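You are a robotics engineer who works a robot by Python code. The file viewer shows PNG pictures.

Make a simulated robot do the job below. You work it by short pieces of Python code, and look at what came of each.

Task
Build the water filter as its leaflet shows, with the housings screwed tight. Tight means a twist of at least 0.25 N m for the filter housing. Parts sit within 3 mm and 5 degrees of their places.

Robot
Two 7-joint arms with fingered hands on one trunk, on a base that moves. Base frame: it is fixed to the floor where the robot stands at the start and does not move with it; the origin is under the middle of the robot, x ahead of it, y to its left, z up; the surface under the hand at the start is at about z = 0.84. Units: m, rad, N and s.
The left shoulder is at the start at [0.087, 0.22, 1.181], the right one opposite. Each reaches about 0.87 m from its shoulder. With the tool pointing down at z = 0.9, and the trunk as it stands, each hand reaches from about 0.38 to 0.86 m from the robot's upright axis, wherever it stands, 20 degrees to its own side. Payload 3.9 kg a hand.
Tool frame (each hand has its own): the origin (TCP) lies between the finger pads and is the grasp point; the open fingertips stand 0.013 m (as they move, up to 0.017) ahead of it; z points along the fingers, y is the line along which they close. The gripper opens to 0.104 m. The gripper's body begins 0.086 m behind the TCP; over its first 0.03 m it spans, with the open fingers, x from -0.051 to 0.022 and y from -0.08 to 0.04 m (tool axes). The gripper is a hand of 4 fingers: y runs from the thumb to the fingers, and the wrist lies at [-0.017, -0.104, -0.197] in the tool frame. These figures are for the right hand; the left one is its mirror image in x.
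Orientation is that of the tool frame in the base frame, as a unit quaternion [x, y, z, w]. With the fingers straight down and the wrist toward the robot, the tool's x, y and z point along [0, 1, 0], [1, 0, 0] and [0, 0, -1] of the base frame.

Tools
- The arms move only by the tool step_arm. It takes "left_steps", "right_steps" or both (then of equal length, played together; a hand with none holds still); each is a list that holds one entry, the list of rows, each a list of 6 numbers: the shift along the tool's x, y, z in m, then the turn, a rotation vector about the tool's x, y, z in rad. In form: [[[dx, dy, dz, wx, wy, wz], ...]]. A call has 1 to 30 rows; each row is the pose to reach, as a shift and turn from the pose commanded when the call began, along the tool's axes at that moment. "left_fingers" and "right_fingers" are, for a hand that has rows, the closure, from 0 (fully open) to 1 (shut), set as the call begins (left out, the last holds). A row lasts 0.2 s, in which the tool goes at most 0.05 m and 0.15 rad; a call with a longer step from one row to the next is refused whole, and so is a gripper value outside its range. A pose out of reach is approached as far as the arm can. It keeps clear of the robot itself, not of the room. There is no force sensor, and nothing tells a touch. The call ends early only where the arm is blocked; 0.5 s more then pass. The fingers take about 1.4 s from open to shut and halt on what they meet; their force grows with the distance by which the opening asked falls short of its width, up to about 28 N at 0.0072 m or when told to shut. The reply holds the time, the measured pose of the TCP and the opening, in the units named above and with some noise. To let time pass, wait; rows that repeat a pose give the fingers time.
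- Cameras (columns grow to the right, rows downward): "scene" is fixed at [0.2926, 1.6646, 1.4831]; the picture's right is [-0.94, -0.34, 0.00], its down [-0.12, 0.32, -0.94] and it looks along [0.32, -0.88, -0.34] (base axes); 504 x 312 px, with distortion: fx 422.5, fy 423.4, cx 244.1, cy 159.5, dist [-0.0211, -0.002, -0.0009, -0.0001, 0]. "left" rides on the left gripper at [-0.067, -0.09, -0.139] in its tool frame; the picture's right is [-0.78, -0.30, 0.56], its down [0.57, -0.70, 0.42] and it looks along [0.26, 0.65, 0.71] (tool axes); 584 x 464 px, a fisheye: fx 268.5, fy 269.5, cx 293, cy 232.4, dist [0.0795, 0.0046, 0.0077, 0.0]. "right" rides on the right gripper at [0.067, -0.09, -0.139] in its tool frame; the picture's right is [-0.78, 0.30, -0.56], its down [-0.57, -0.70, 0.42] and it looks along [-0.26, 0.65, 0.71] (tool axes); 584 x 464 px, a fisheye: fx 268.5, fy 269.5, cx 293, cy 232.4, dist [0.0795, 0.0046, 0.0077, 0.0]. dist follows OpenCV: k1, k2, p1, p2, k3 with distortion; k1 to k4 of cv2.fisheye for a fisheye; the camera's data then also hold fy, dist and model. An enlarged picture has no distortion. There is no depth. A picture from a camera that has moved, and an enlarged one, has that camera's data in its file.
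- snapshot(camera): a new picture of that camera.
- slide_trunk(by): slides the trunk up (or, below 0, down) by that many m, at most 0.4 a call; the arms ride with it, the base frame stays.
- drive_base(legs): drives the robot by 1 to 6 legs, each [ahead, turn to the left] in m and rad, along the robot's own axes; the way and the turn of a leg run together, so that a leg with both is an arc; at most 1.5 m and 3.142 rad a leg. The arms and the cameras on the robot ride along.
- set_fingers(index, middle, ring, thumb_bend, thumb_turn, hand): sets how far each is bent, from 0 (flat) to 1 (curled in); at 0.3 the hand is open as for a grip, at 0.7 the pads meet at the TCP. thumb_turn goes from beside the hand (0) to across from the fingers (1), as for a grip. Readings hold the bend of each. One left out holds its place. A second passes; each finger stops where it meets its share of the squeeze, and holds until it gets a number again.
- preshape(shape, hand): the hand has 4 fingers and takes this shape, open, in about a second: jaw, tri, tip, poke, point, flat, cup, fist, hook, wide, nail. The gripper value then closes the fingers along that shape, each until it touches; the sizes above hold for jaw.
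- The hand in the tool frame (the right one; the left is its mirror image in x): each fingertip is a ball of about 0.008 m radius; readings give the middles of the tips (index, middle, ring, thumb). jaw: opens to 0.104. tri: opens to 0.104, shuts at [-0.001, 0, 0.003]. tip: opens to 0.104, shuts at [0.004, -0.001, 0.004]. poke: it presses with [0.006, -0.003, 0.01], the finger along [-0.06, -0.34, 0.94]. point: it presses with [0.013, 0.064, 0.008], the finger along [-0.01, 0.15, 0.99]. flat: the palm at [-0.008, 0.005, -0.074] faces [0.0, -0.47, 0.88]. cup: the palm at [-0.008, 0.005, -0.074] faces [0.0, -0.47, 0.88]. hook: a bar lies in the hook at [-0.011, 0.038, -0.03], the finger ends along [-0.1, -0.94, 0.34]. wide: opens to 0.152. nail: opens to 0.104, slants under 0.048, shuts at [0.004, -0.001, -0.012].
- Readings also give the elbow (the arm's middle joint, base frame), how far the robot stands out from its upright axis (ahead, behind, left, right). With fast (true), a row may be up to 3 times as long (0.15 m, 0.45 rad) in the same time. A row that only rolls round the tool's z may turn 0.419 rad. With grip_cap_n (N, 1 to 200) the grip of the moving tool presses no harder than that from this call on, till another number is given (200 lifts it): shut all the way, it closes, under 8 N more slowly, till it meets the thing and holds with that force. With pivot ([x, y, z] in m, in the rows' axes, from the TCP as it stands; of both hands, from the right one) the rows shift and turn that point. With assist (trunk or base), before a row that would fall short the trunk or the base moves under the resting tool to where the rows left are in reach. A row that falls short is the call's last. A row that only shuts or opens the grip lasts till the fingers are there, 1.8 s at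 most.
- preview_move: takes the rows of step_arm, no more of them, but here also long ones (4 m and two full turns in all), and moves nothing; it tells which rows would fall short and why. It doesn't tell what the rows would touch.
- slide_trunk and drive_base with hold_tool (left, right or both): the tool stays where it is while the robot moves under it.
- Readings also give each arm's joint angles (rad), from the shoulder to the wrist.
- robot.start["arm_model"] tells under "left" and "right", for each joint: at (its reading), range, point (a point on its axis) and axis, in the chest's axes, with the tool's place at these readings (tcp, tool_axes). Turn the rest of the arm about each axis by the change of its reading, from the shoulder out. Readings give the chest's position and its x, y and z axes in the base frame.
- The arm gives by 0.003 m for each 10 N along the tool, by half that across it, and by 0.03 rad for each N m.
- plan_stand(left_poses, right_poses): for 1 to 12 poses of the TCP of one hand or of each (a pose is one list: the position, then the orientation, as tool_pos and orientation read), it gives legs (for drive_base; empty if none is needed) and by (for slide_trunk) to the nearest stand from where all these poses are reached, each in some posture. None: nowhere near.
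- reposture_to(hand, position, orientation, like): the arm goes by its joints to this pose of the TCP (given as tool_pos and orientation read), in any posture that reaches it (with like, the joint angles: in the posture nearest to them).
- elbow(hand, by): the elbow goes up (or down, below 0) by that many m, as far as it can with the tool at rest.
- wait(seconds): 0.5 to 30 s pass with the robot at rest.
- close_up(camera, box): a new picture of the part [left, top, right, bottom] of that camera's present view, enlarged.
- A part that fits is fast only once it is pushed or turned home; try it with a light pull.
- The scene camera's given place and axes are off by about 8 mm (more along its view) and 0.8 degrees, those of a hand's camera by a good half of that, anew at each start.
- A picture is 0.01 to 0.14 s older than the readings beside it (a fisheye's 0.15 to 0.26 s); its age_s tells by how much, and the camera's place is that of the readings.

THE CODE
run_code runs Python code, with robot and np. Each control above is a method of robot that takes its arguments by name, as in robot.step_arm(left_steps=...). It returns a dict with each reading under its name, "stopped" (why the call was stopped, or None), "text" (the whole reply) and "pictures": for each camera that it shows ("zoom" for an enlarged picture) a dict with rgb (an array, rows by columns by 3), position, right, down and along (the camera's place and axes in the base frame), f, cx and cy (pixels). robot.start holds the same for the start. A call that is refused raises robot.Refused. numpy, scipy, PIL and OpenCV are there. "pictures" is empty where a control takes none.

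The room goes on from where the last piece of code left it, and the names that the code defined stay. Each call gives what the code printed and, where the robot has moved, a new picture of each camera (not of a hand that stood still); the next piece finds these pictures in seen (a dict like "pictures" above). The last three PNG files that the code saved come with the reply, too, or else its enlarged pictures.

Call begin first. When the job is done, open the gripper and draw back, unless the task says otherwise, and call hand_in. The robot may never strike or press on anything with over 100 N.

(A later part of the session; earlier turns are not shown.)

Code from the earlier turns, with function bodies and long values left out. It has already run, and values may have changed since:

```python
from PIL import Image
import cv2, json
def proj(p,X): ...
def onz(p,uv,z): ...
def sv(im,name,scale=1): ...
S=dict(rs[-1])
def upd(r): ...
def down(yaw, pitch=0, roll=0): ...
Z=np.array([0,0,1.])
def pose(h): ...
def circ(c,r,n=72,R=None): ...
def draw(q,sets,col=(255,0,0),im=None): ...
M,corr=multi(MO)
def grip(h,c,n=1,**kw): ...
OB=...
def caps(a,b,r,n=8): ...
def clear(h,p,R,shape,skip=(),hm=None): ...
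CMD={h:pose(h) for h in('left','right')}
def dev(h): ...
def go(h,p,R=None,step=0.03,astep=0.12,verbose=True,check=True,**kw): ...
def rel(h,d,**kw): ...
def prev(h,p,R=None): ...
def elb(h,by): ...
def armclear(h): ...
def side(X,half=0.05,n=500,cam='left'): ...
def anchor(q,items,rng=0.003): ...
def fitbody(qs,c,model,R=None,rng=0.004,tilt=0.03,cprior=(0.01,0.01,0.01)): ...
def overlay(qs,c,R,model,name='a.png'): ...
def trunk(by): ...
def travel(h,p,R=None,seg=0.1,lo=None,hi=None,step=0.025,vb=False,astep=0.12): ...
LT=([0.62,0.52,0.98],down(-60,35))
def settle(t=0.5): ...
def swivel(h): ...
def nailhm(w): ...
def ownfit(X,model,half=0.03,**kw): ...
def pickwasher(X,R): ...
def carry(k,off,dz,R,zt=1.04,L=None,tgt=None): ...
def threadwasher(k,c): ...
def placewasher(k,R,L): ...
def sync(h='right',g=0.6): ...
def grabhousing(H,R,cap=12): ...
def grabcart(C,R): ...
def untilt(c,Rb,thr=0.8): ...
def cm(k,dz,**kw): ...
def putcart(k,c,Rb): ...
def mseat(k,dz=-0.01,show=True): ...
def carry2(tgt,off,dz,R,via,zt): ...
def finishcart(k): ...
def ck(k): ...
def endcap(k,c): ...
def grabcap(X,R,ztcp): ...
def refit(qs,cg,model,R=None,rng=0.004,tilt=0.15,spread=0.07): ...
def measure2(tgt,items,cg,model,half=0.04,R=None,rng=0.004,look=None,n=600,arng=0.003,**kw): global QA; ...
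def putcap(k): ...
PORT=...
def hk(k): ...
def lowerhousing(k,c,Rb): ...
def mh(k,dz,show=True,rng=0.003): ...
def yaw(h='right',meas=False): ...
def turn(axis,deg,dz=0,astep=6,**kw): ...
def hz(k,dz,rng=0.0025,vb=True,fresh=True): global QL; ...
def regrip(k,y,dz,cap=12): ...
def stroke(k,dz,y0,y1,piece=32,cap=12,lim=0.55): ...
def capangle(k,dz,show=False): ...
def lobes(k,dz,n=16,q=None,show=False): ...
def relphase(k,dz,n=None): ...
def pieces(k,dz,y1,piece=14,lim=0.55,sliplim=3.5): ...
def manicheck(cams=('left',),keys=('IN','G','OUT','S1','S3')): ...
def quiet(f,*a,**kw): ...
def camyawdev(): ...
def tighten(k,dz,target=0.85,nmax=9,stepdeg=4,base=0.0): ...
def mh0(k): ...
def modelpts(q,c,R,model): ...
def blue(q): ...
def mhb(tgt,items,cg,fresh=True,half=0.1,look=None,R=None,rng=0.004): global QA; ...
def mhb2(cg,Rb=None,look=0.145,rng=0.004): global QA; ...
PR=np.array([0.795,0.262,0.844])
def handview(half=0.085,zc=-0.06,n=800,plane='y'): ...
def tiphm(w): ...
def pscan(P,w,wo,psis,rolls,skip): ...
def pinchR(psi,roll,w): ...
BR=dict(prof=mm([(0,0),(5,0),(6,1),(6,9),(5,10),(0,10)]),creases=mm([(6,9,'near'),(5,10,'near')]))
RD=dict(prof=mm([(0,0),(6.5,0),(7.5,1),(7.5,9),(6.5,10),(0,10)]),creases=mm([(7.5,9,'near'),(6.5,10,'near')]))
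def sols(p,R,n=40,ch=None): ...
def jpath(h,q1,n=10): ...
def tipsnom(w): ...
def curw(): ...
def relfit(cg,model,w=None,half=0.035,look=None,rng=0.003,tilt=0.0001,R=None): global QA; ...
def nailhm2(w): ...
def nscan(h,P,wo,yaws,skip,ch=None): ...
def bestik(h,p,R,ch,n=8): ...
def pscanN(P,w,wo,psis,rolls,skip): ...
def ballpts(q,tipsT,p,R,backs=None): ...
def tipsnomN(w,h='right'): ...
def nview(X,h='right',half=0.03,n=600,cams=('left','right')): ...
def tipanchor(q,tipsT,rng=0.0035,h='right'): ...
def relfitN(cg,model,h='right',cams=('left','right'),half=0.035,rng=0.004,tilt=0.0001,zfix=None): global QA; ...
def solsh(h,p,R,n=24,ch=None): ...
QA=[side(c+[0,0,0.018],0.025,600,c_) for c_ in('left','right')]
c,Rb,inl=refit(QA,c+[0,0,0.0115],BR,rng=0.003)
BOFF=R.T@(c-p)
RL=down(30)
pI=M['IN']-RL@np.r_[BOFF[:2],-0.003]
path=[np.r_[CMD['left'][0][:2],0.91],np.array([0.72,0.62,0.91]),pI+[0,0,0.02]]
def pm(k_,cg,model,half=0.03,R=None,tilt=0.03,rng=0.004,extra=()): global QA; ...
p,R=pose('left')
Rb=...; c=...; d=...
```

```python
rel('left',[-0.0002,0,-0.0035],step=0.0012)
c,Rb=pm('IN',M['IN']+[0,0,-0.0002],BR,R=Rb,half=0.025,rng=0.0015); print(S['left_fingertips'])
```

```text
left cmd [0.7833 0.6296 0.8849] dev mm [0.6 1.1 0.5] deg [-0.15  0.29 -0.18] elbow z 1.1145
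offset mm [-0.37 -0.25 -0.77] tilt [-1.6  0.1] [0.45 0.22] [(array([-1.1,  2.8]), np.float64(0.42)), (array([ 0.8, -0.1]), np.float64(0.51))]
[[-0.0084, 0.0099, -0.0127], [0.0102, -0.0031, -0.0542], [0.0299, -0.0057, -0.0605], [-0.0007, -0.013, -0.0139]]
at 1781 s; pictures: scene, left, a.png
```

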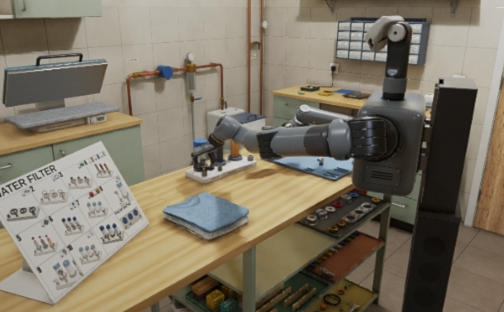

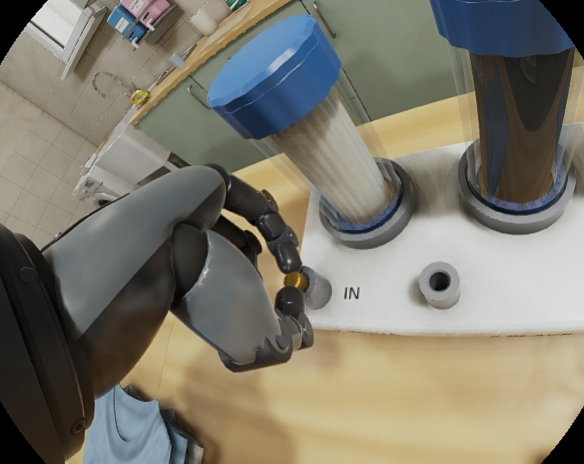

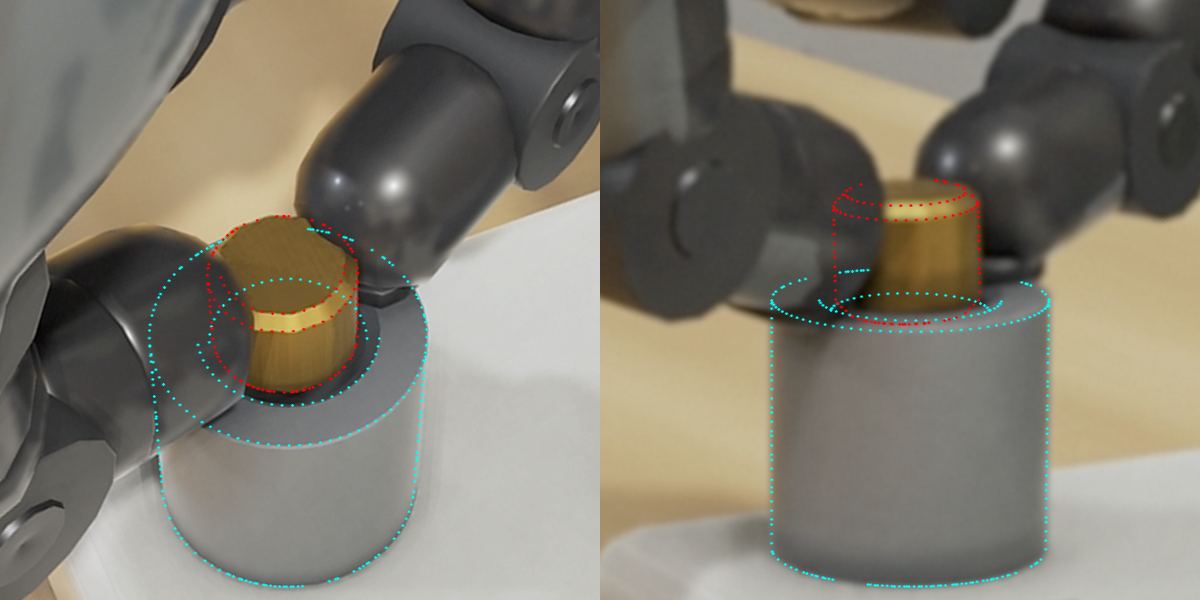

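```python
grip('left',0.76,3); settle()
a0=np.hstack([side(M['IN'],0.025,600,c_)['rgb'] for c_ in('left','right')])
rel('left',[0,0,0.02],step=0.006); settle()
a1=np.hstack([side(M['IN'],0.025,600,c_)['rgb'] for c_ in('left','right')]); sv((255*(np.vstack([a0,a1])/255.)**0.7).astype(np.uint8),'a.png')
```

```text
left cmd [0.7833 0.6296 0.9049] dev mm [0.7 0.3 0.3] deg [-0.15  0.29 -0.18] elbow z 1.1317
at 1785 s; pictures: scene, left, a.png
```

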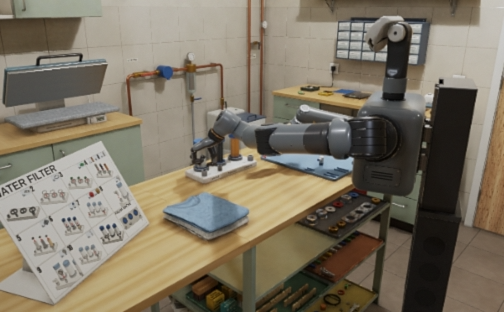

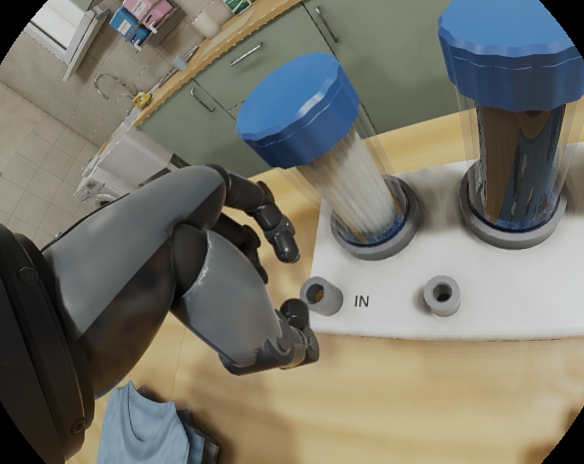

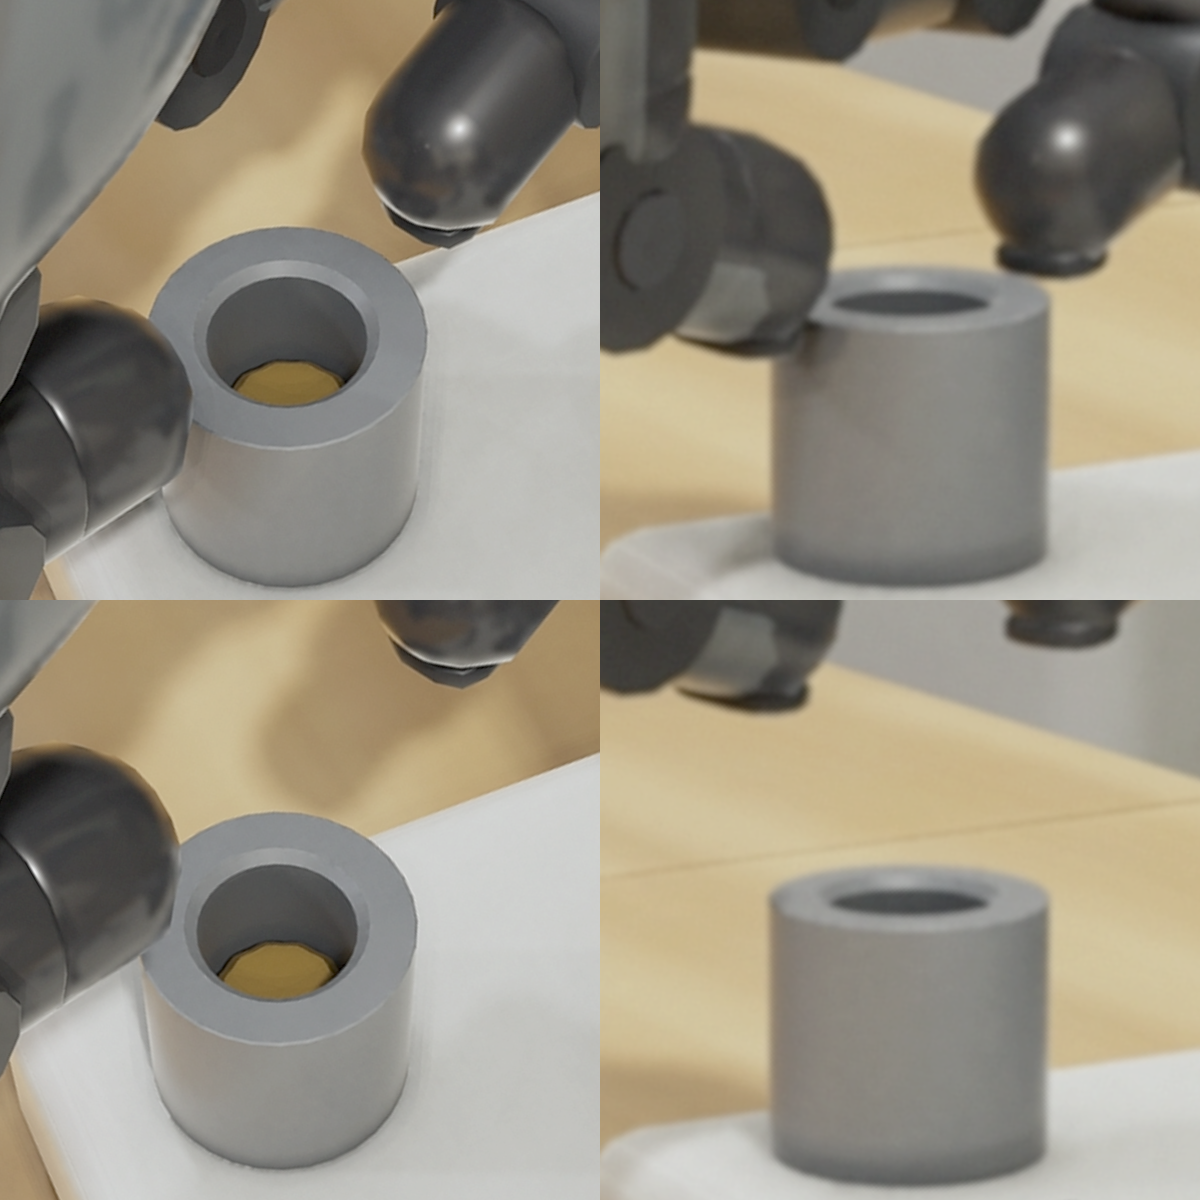

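```python
def depthview(k_,r,zs,cam='left',name='a.png'):
    q=anchor(side(M[k_]-[0,0,0.003],0.016,700,cam),[(M[k_],PORT[k_])],0.004); im=(255*(q['rgb']/255.)**0.6).astype(np.uint8)
    for z_,col in zip(zs,((255,0,0),(0,255,0),(0,0,255))):
        draw(q,[circ(M[k_]+[0,0,z_],r,60)],col,im)
    sv(im,name); return q
q=depthview('IN',0.005,(-0.009,-0.0115,-0.014))
go('left',[0.72,0.62,0.93],step=0.015); travel('left',[0.62,0.66,1.0],down(0),lo=50,hi=100)
go('right',[0.68,0.36,1.0],down(65,35),step=0.02); settle()
sv(np.hstack([side(PR+[0,0,0.005],0.035,700,c_)['rgb'] for c_ in('left','right')]),'b.png')
```

```text
left cmd [0.72 0.62 0.93] dev mm [-1.2  0.5  0.1] deg [-0.04  0.25 -0.01] elbow z 1.1251
left cmd [0.62 0.66 1.  ] dev [0.  1.1 0.8] [ 0.03 -0.16 -0.17] q [ 1.2  0.8 -1.2  2.   0.9 -1.3  1.1] elbow z 1.1561 gap 0.0255
right cmd [0.68 0.36 1.  ] dev mm [-1.4  0.2  1.1] deg [-0.03  0.07  0.  ] elbow z 1.1011
Traceback (most recent call last):
  File "code187", line 9, in <module>
    sv(np.hstack([side(PR+[0,0,0.005],0.035,700,c_)['rgb'] for c_ in('left','right')]),'b.png')
                  ~~~~^^^^^^^^^^^^^^^^^^^^^^^^^^^^^
  File "code37", line 17, in side
    z=zat(cam,X,int(max(48,min(200,half/d*268*1.5))),full); return vview(z,X,half,n)
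                                                                   ~~~~~^^^^^^^^^^^^
  File "code26", line 4, in vview
    X=np.array(X,float); a=X-p['position']; d=np.linalg.norm(a); a/=d
                             ~^^^^^^^^^^^^
TypeError: 'NoneType' object is not subscriptable
at 1790 s; pictures: scene, right, left, a.png
```

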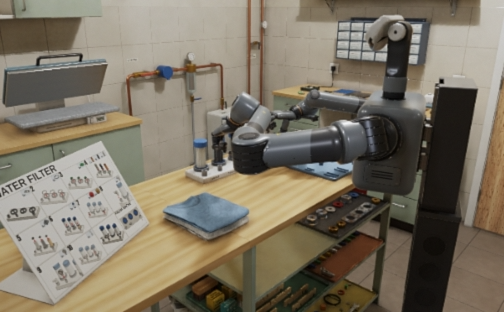

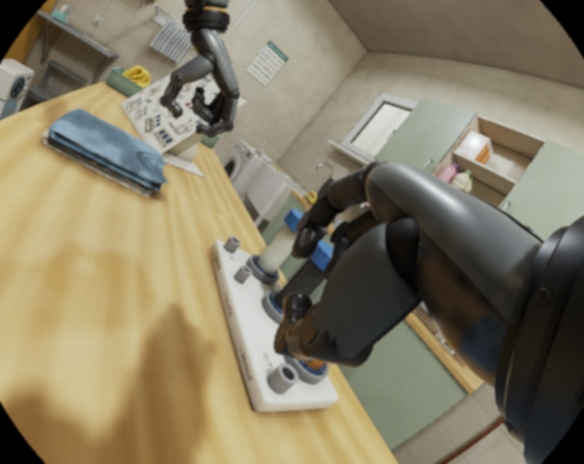

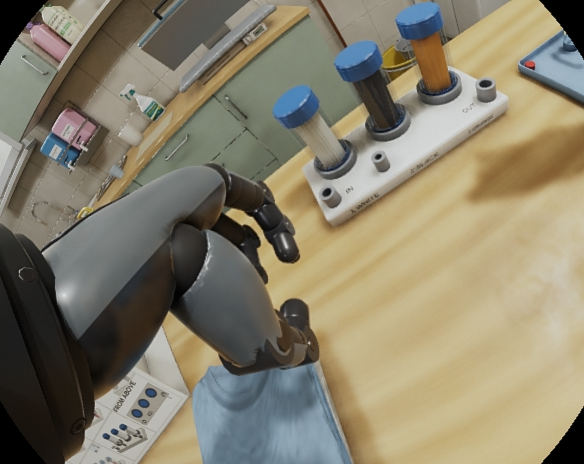

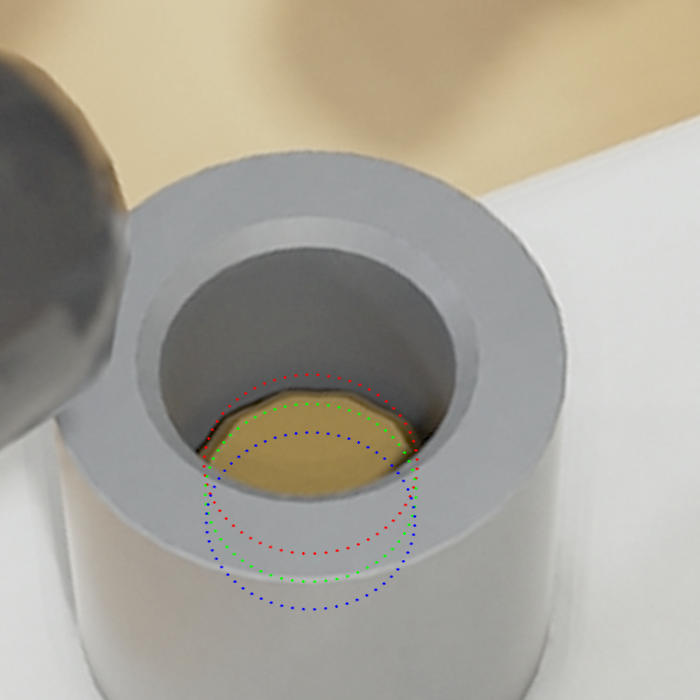

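```python
del OB['brass']
trunk(1.28-S['chest position'][2])
upd(robot.preshape(shape='fist',hand='left'))
travel('right',[0.70,0.24,1.08],down(10),lo=40,hi=70)
travel('left',[0.60,0.60,1.06],down(-40,25),lo=35,hi=70); travel('left',*LT,lo=30,hi=70)
travel('right',[0.765,0.265,1.0],down(-5),lo=35,hi=70)
settle()
QA=[side(PR+[0,0,0.005],0.035,700,c_) for c_ in('left','right')]
cR_,Rb,inl=fitbody(QA,PR,RD,tilt=0.0001,rng=0.004); print(cR_,inl); overlay(QA,cR_,Rb,RD)
```

```text
left (array([-0.9584,  1.0715,  0.2   ]), array([ 0.033 , -0.1587, -0.1688]))
right (array([-0.6674,  0.1544, -1.4   ]), array([0.0777, 0.1735, 0.0497]))
chest 1.1715 1.2792
right cmd [0.7  0.24 1.08] dev [ 0.1 -0.   0.3] [-0.15  0.21  0.01] q [-0.1  1.3  0.2  2.1  1.  -1.2  0.7] elbow z 1.2078 gap 0.0241
left cmd [0.6  0.6  1.06] dev [0.4 2.9 1. ] [0.08 0.01 0.05] q [ 0.6  0.7 -0.8  2.1  0.9 -0.8  0.2] elbow z 1.1135 gap 0.0
left cmd [0.62 0.52 0.98] dev [-1.2  1.4  2. ] [ 0.   -0.2   0.17] q [ 0.7  0.6 -0.9  1.7  1.6 -0.5 -0.7] elbow z 1.11 gap 0.0
right cmd [0.765 0.265 1.   ] dev [-0.4 -2.  -0.9] [-0.09  0.07  0.09] q [ 0.2  0.9 -0.1  1.8  0.5 -1.4  0.8] elbow z 1.1059 gap 0.0241
[0.7947 0.2663 0.8448] [np.float64(0.24), np.float64(0.09)]
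at 1807 s; pictures: scene, right, left, a.png
```

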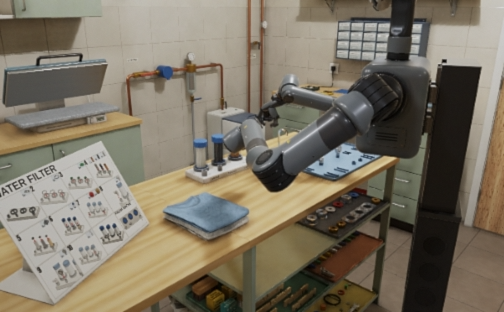

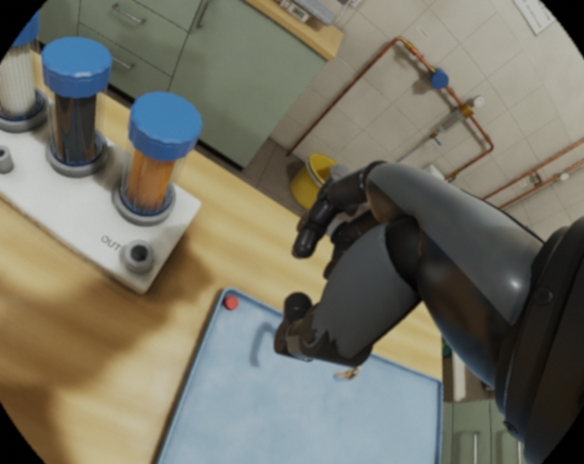

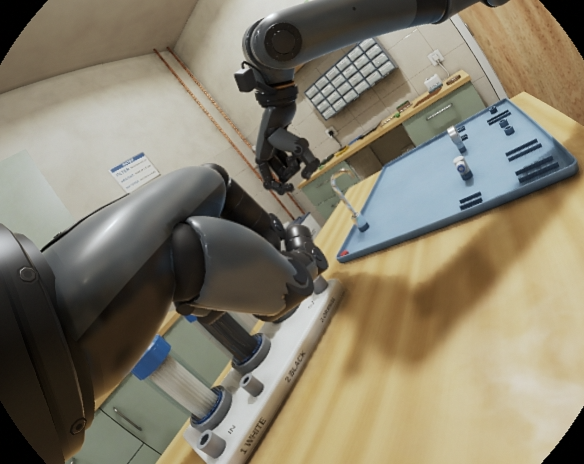

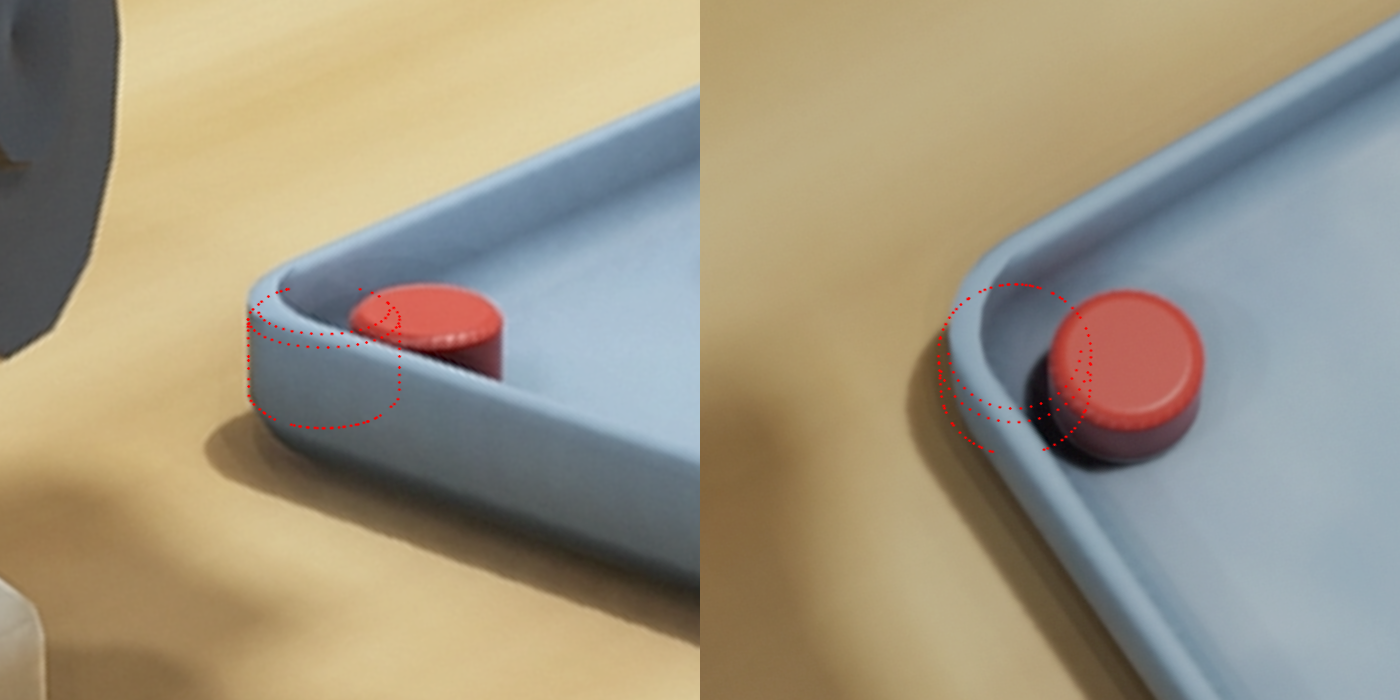

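```python
g0=onz(QA[1],[[428,352]],0.854)[0]; print(g0)
cR_,Rb,inl=fitbody(QA,np.r_[g0[:2],0.844],RD,tilt=0.0001,rng=0.002); print(cR_,inl); overlay(QA,cR_,Rb,RD)
# top-down rectification at rim height
def topview(q,X,z,half=0.04,n=800):
    g=np.linspace(-half,half,n); Pw=np.stack([X[0]-g[:,None]+0*g[None],X[1]-g[None]+0*g[:,None],np.full((n,n),z)],-1).reshape(-1,3)
    uv=proj(q,Pw).astype(np.float32); return cv2.remap(q['rgb'],uv[:,0].reshape(n,n),uv[:,1].reshape(n,n),cv2.INTER_CUBIC)
sv(np.hstack([topview(q,cR_,0.854,0.03,600) for q in QA]),'b.png')
```

```text
[0.7886 0.2569 0.854 ]
[0.7888 0.257  0.8432] [np.float64(0.26), np.float64(0.51)]
at 1807 s; pictures: a.png, b.png
```

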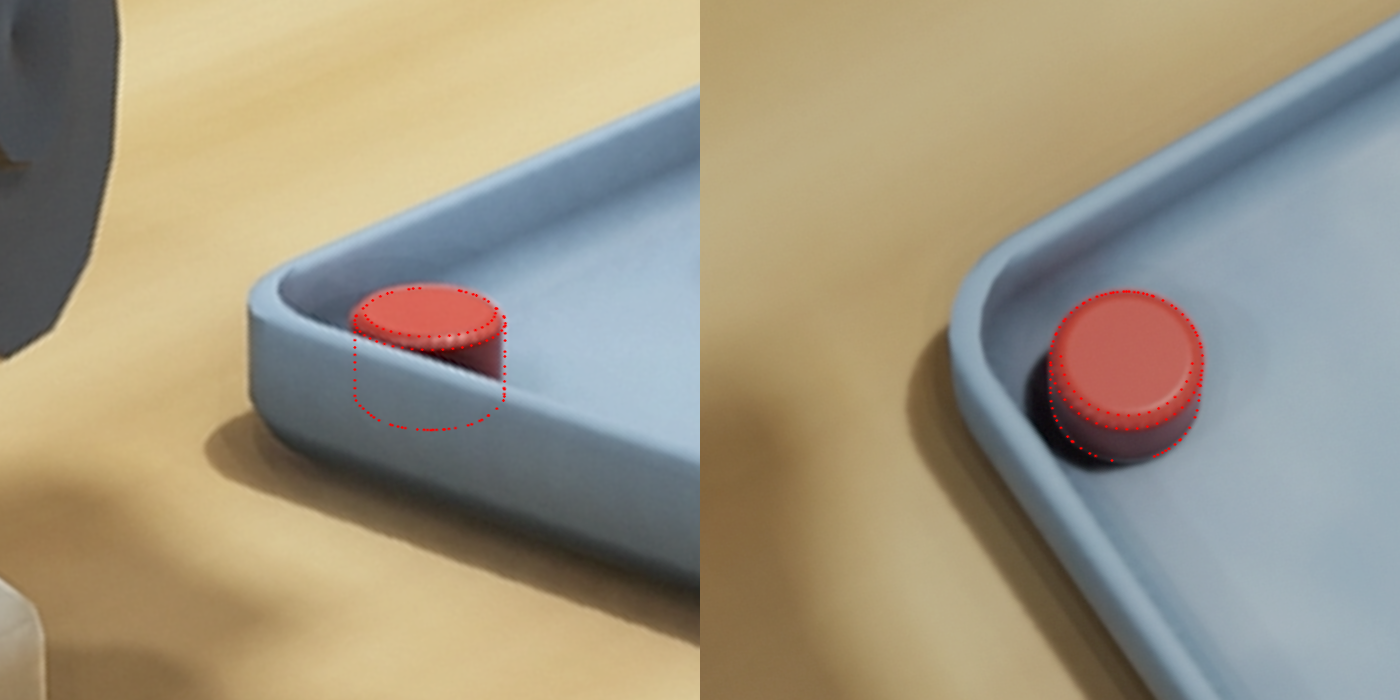

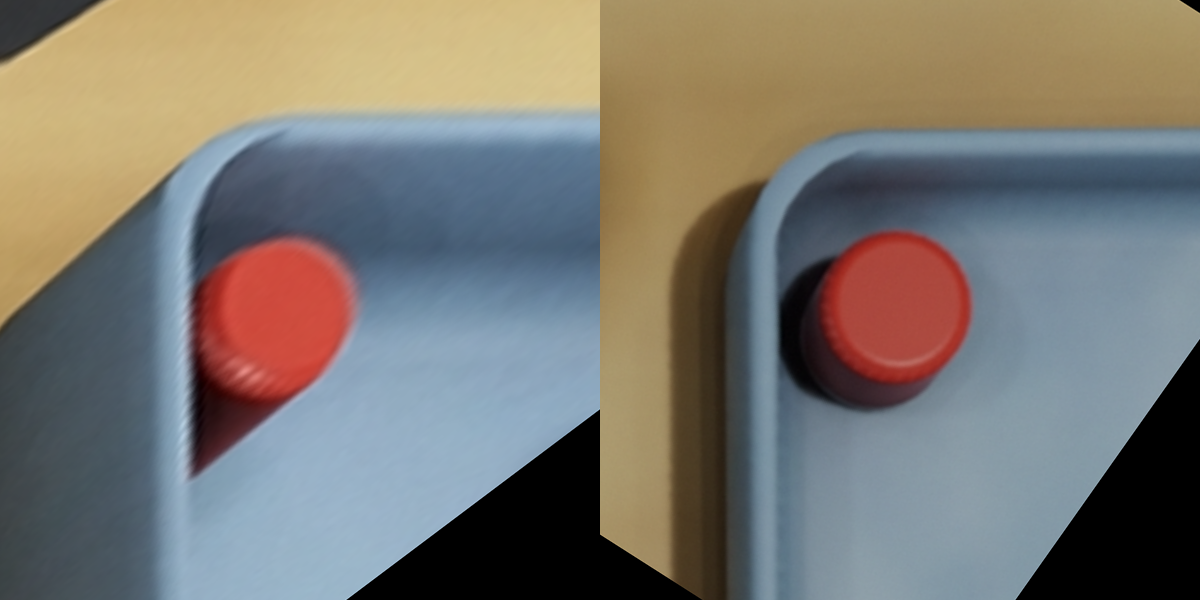

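```python
OB['red']=[(cR_[0],cR_[1],0.0075,0.854)]
OB['rim']=[(u_,0.2707,0.0015,0.856) for u_ in np.arange(0.41,0.805,0.004)]+[(0.8044,v_,0.0015,0.856) for v_ in np.arange(-0.2,0.272,0.004)]
RP=down(-25,10)
travel('right',[0.70,0.29,1.0],RP)
upd(robot.preshape(shape='point',hand='right')); settle(); print(S['right_fingertips'],S['right_finger_gap'])
a=handview(0.1,-0.05,700); sv(a,'a.png')
```

```text
right cmd [0.7  0.29 1.  ] dev [-0.9 -0.9  2.1] [-0.01 -0.06 -0.23] q [ 0.1  0.8 -0.3  2.1  0.  -1.6  1.3] elbow z 1.0711 gap 0.0241
[[0.0133, 0.0643, -0.0001], [-0.0108, -0.0077, -0.0562], [-0.0303, -0.0095, -0.0614], [0.0172, 0.0303, -0.0262]] 0.0957
at 1811 s; pictures: scene, right, a.png
```

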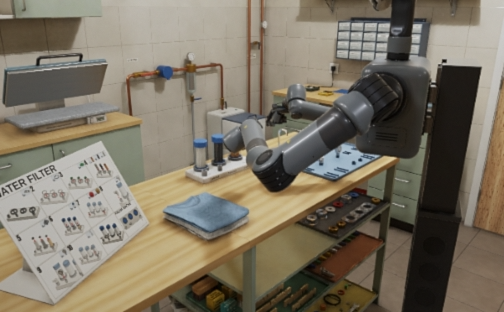

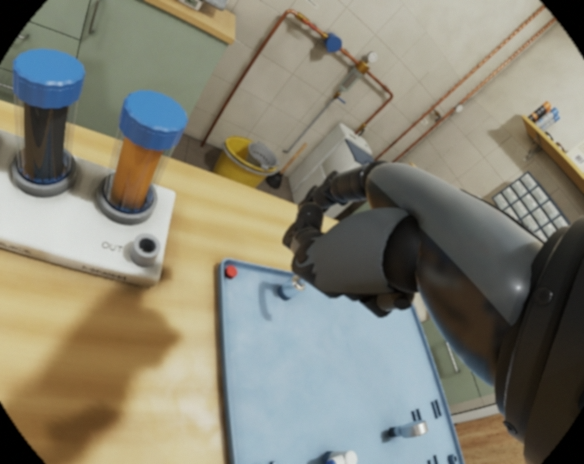

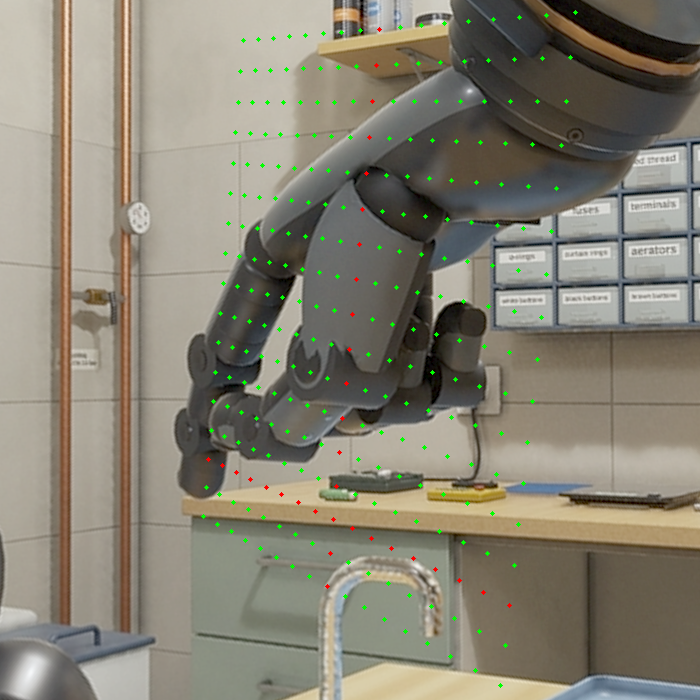

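```python
FT=np.array([0.0133,0.0643,0.0]); RP=down(-25,7)
elb('right',0.08)
tp=cR_*[1,1,0]+[0.0015,0,0.854+0.008]
hmP=np.vstack([tiphm(0.012)[30:],caps((0.012,0.031,-0.08),(0.013,0.0643,-0.012),0.0105,10),caps((0.008,-0.031,-0.095),(0.015,-0.01,-0.035),0.017),caps((0.015,-0.01,-0.035),(0.017,0.03,-0.026),0.012)])
for dd in ([0,0,0.1],[0,0,0.05],[0,0,0],[-0.04,-0.012,0],[-0.09,-0.025,0]): print(clear('right',tp+dd-RP@FT,RP,None,('red',),hmP))
go('right',tp+[0,0,0.06]-RP@FT,RP,step=0.015); sync(); go('right',tp+[0,0,0.008]-RP@FT,RP,step=0.008)
def pview(cg,half=0.03,fit=True):
    global QA
    settle(); p,R=pose('right'); b=p+R@np.array(S['right_fingertips'][0]); QA=[side((b+cg)/2,half,600,c_) for c_ in('left','right')]
    for q in QA:
        a=b-q['position']; a/=np.linalg.norm(a); e1=np.cross(a,Z); e1/=np.linalg.norm(e1); e2=np.cross(a,e1); th=np.linspace(0,2*np.pi,100)
        q['apts']=b+0.008*(np.outer(np.cos(th),e1)+np.outer(np.sin(th),e2))
    c,Rb,inl=fitbody(QA,cg,RD,tilt=0.0001,rng=0.003) if fit else (cg,np.eye(3),0); overlay(QA,c,Rb,RD); print('ball minus part',((b-c)*1000).round(1),'part',c,inl,dev('right')[0].round(1)); return b-c,c
e,c=pview(cR_)
```

```text
elbow [0.3494 0.06   1.1447] [0.152, 1.129, -0.466, 2.136, 0.223, -1.541, 1.55] (array([ 0.2156, -0.6947,  1.1   ]), array([-0.0284, -0.0462, -0.0116]))
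(0.0506, 'faucet')
(0.0337, 'rim')
(-0.0032, 'rim')
(-0.0076, 'rim')
(0.0042, 'rim')
right cmd [0.7268 0.2719 0.9142] dev mm [-1.7  1.7  2. ] deg [-0.2   0.06 -0.1 ] elbow z 1.1244
right cmd [0.7268 0.2719 0.8622] dev mm [ 1.2 -1.1 -0.2] deg [-0.2   0.06 -0.1 ] elbow z 1.1051
ball minus part [ 2.1 -0.5 26.6] part [0.7895 0.2564 0.843 ] [np.float64(0.36), np.float64(0.3)] [ 1.4 -1.1 -0.5]
at 1816 s; pictures: scene, right, a.png
```

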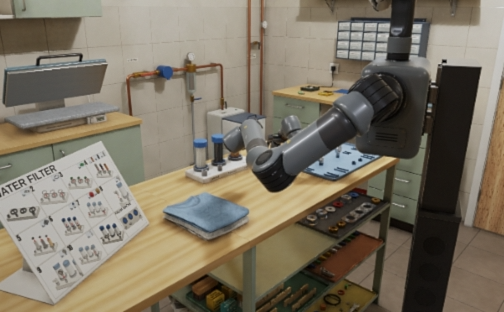

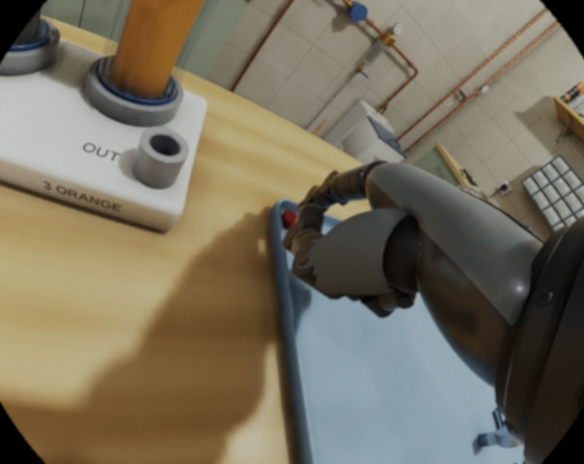

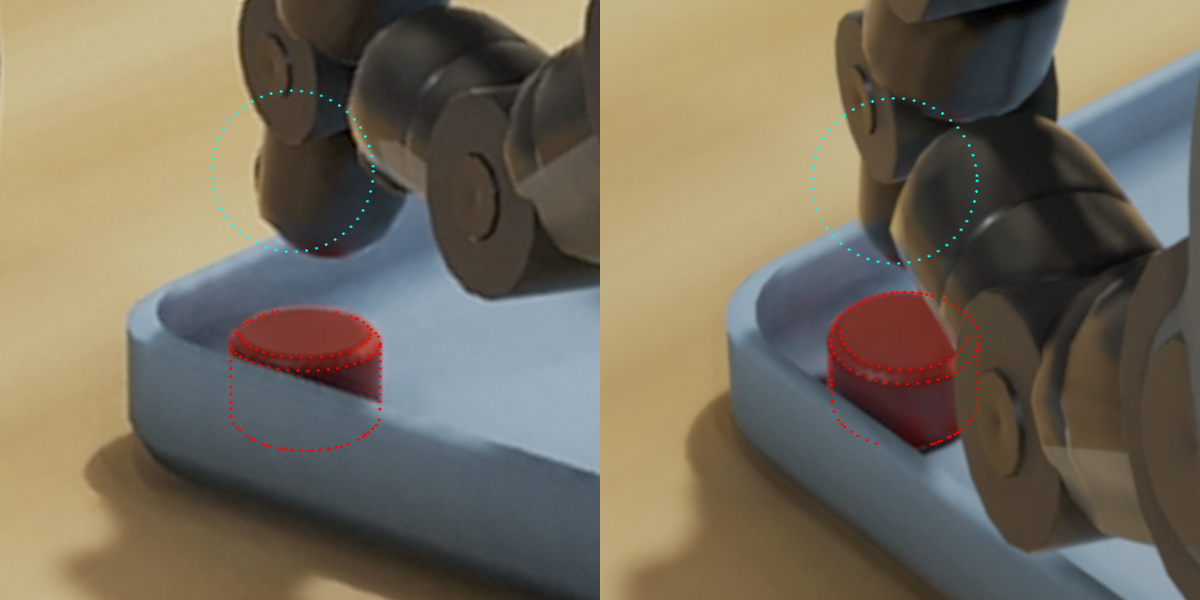

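```python
rel('right',[0.0018,0.004,-0.005],step=0.003)
e,c=pview(c,0.025)
```

```text
right cmd [0.7286 0.2759 0.8572] dev mm [-0.  -1.9 -2.1] deg [-0.19  0.06 -0.21] elbow z 1.1072
ball minus part [ 2.9  2.4 20.5] part [0.7892 0.2569 0.843 ] [np.float64(0.28), np.float64(0.13)] [ 0.1 -1.7 -1.8]
at 1817 s; pictures: scene, right, a.png
```

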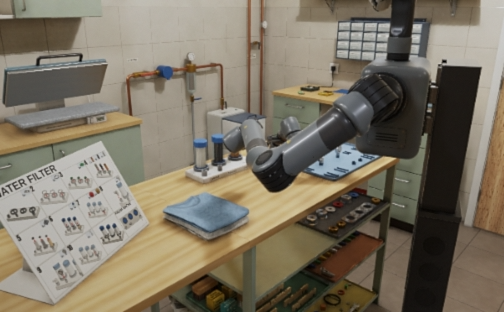

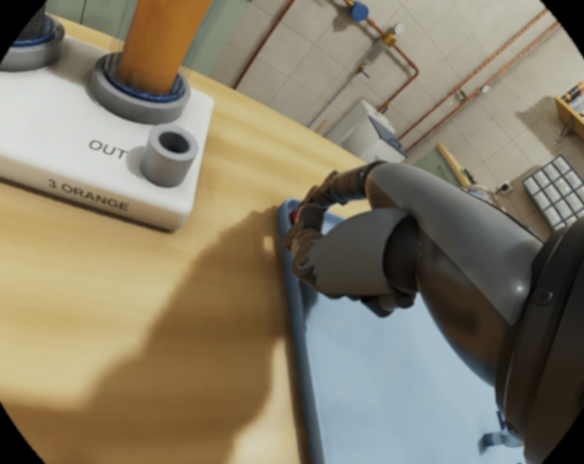

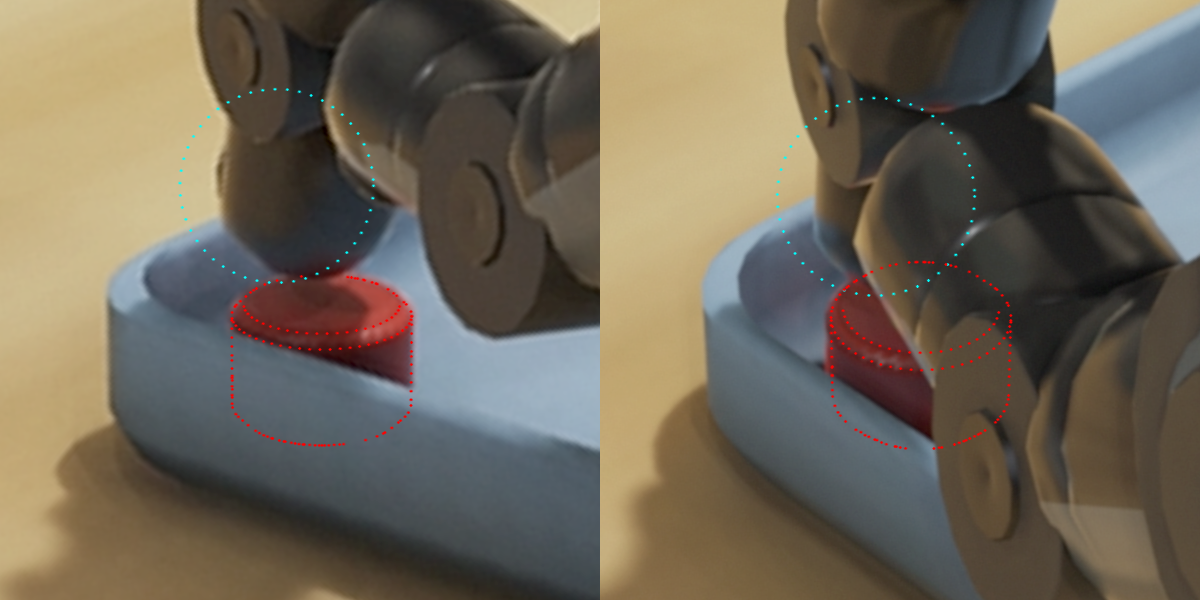

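```python
rel('right',[0,0,-0.0036],step=0.0012); e,c=pview(c,0.025); a0=np.array(Image.open('a.png'))
rel('right',[-0.0082,-0.0057,0],step=0.0015); e,c=pview(c+[-0.007,-0.005,0],0.025); a1=np.array(Image.open('a.png')); sv(np.vstack([a0,a1]),'a.png')
```

```text
right cmd [0.7286 0.2759 0.8536] dev mm [-0.5 -0.9 -0.9] deg [-0.37 -0.1  -0.07] elbow z 1.1042
ball minus part [-1.7  8.8 20.5] part [0.7933 0.2513 0.8403] [np.float64(0.26), np.float64(0.12)] [-0.4 -0.8 -1. ]
right cmd [0.7204 0.2702 0.8536] dev mm [ 2.  -0.9  1.6] deg [-0.37 -0.1  -0.07] elbow z 1.104
ball minus part [ 2.9  3.6 21.1] part [0.7822 0.2511 0.8431] [np.float64(0.38), np.float64(0.19)] [ 1.9 -1.   1.5]
at 1821 s; pictures: scene, right, a.png
```

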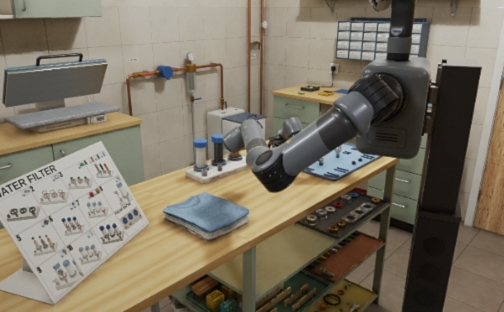

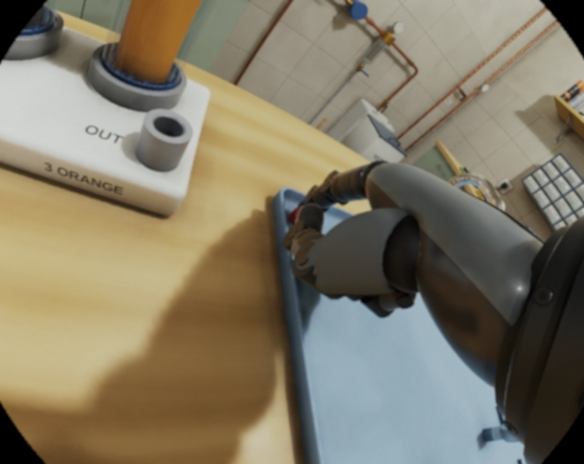

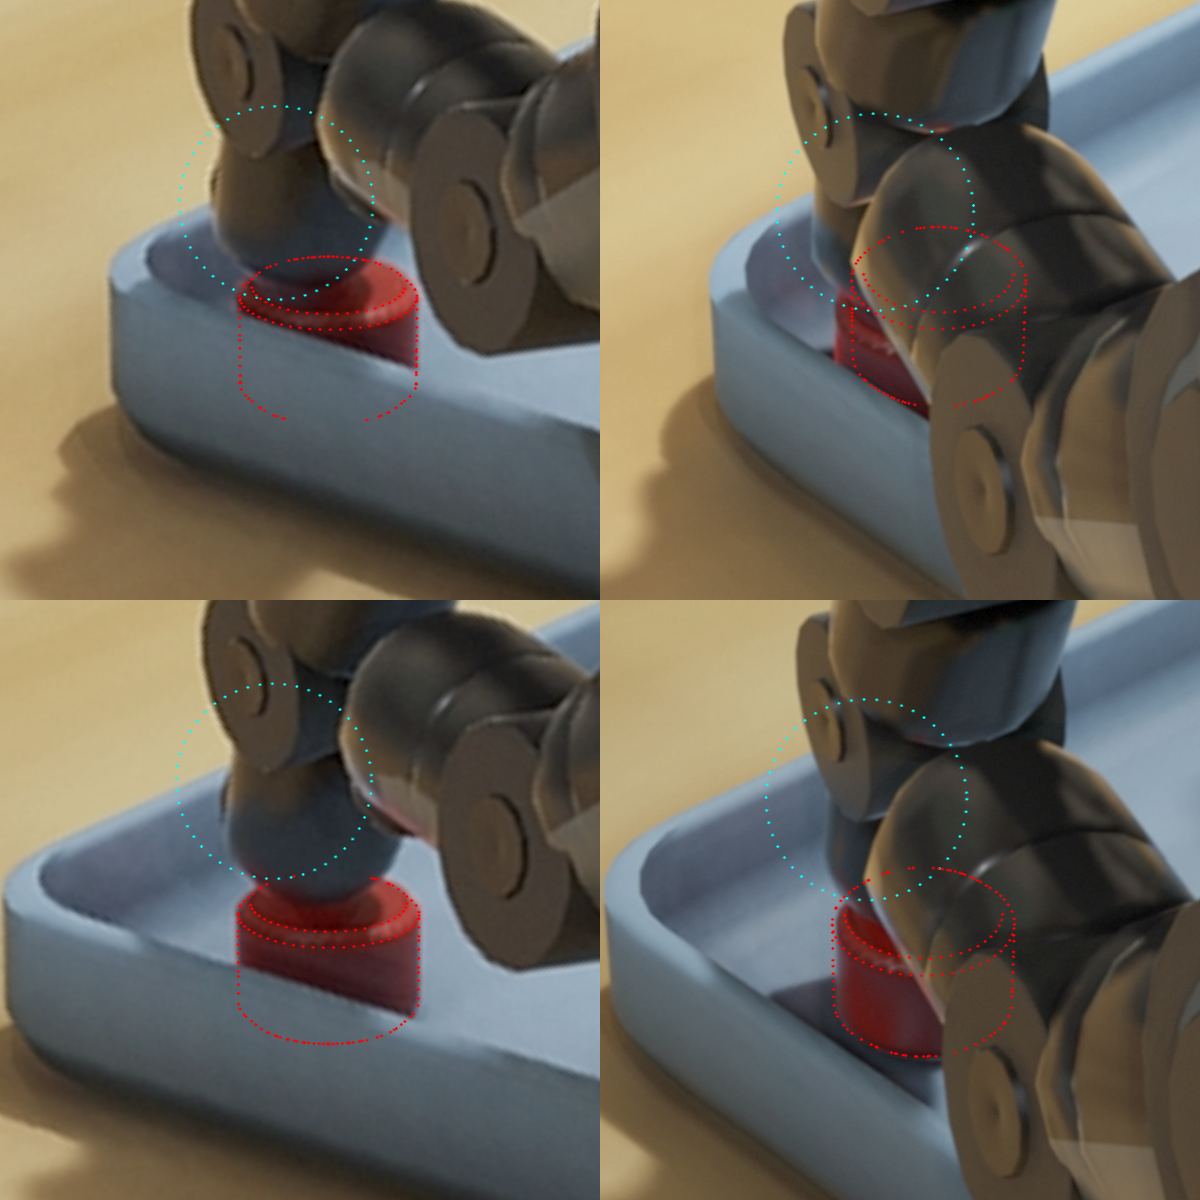

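```python
ims=[]
for d in ([-0.018,-0.010,0],[-0.025,-0.004,0]):
    rel('right',d,step=0.0025); e,c=pview(c+d,0.03); ims.append(np.array(Image.open('a.png')))
    if np.hypot(*(e[:2]-[0.0029,0.0036]))>0.005: break
sv(np.vstack(ims),'a.png')
```

```text
right cmd [0.7024 0.2602 0.8536] dev mm [-0.  -1.  -0.2] deg [-0.2 -0.1 -0.1] elbow z 1.1113
ball minus part [ 1.4  5.6 16.8] part [0.7638 0.2388 0.8455] [np.float64(0.12), np.float64(0.14)] [ 0.1 -1.  -0.3]
right cmd [0.6774 0.2562 0.8536] dev mm [ 0.3 -0.3  0.3] deg [-0.28 -0.19 -0.21] elbow z 1.117
ball minus part [-6.  16.4 22.3] part [0.7465 0.2249 0.8403] [np.float64(0.11), np.float64(0.16)] [ 0.3 -0.3  0. ]
at 1827 s; pictures: scene, right, a.png
```

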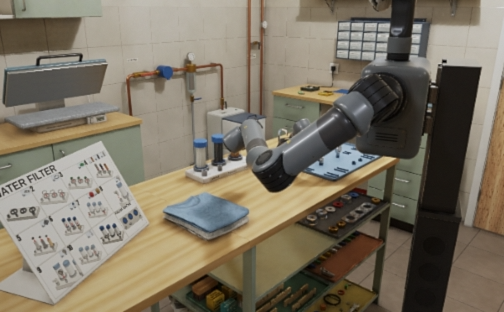

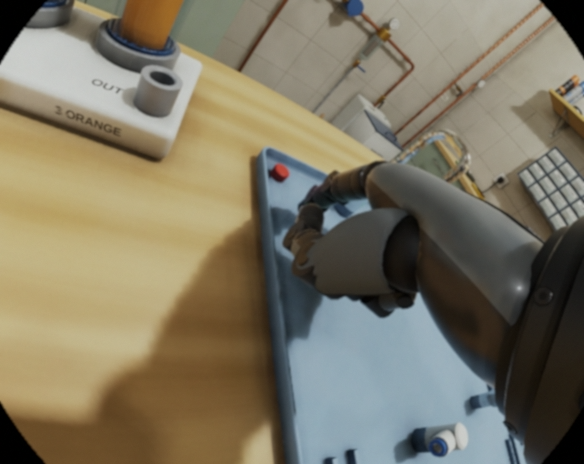

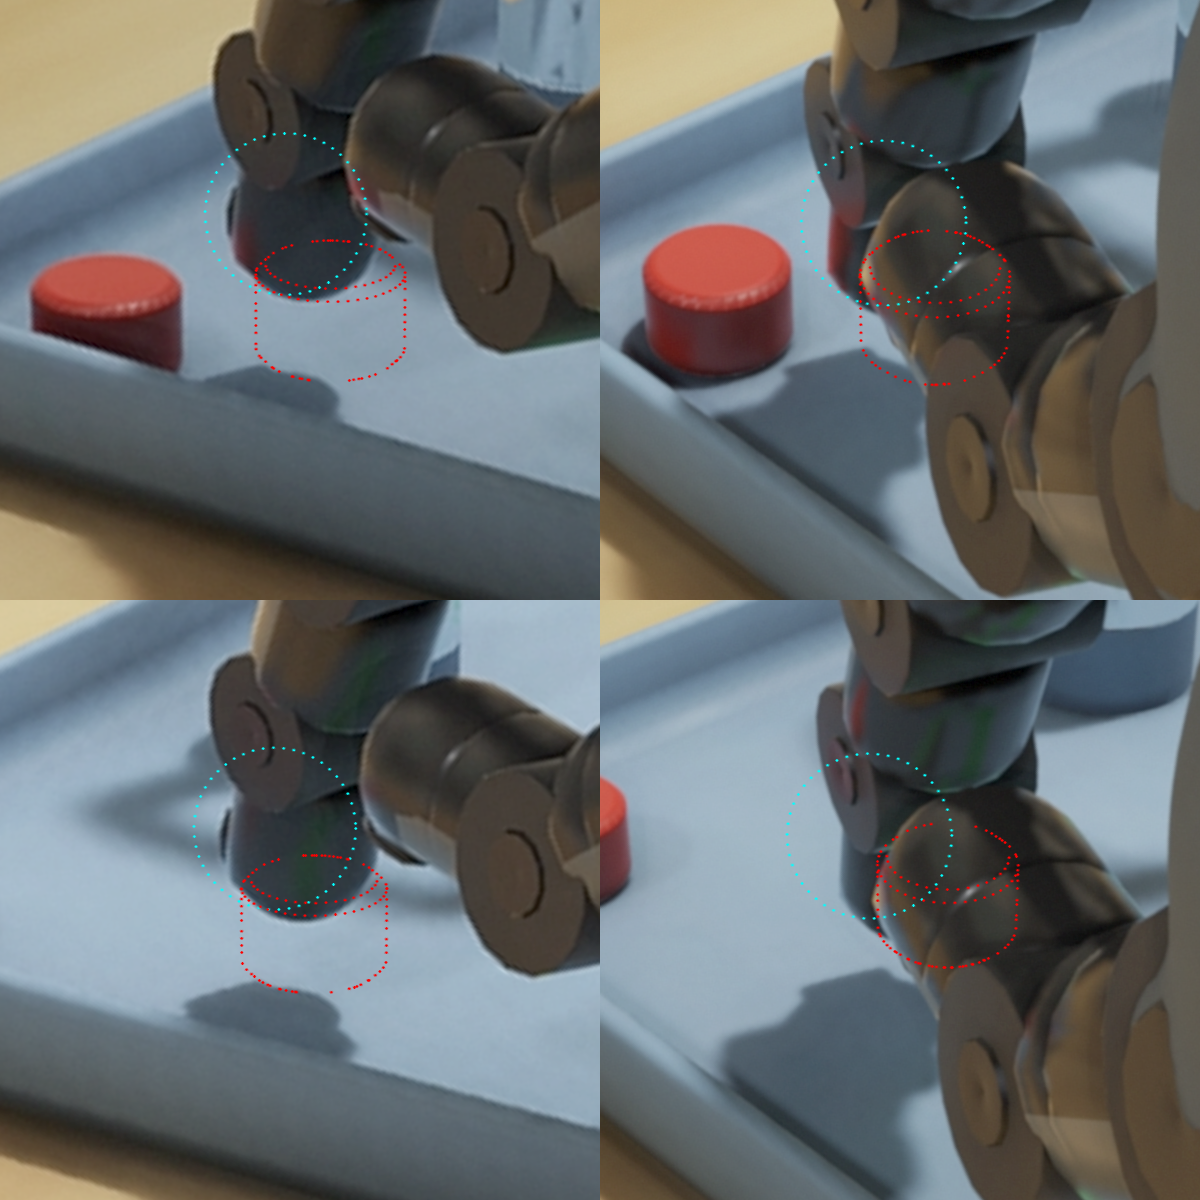

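```python
def redtop(X,half=0.05,cam='left'):
    q=side(X,half,600,cam); im=q['rgb'].astype(float); m=((im[...,0]>1.7*im[...,1])&(im[...,0]>1.7*im[...,2])&(im[...,0]>50)).astype(np.uint8)
    n,lab,st_,ce=cv2.connectedComponentsWithStats(m); j=1+np.argmax(st_[1:,4]); x,y,w,h,_=st_[j]
    g=onz(q,[[x+w/2,y]],0.8535)[0]; dv=(g-q['position'])[:2]; g[:2]-=dv/np.linalg.norm(dv)*0.0068
    return np.r_[g[:2],0.8435]
rel('right',[0,0,0.008],step=0.004); settle()
g=redtop([0.775,0.25,0.85]); QA=[side(g+[0,0,0.005],0.03,600,c_) for c_ in('left','right')]
c,Rb,inl=fitbody(QA,g,RD,tilt=0.0001,rng=0.002); print(g,c,inl)
base_=np.array([0.7286,0.2759])-np.array([0.7892,0.2569])
go('right',np.r_[c[:2]+base_+[0.0005,-0.0003],0.860],RP,step=0.01); go('right',np.r_[c[:2]+base_+[0.0005,-0.0003],0.8521],RP,step=0.002)
e,c1=pview(c,0.025); a0=np.array(Image.open('a.png'))
rel('right',[-0.015,-0.008,0],step=0.002); e,c1=pview(c+[-0.014,-0.0075,0],0.03); sv(np.vstack([a0,np.array(Image.open('a.png'))]),'a.png')
```

```text
right cmd [0.6774 0.2562 0.8616] dev mm [ 0.2 -0.9 -0.8] deg [-0.2 -0.1 -0.1] elbow z 1.124
[0.7817 0.2524 0.8435] [0.78   0.2544 0.8446] [np.float64(0.33), np.float64(0.51)]
right cmd [0.7199 0.2731 0.86  ] dev mm [-0.8 -1.1 -1.4] deg [-0.36  0.06 -0.11] elbow z 1.1054
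right cmd [0.7199 0.2731 0.8521] dev mm [-0.5  0.1  0.1] deg [-0.36 -0.1  -0.22] elbow z 1.1073
ball minus part [ 2.1  2.9 15.8] part [0.7799 0.2551 0.8449] [np.float64(0.27), np.float64(0.15)] [-0.5  0.1  0.3]
right cmd [0.7049 0.2651 0.8521] dev mm [-0.4  0.2 -1.1] deg [-0.04 -0.26 -0.09] elbow z 1.1088
ball minus part [ 1.7  1.  12.7] part [0.7669 0.2481 0.846 ] [np.float64(0.31), np.float64(0.11)] [ 0.8 -1.1 -2. ]
at 1834 s; pictures: scene, right, a.png
```

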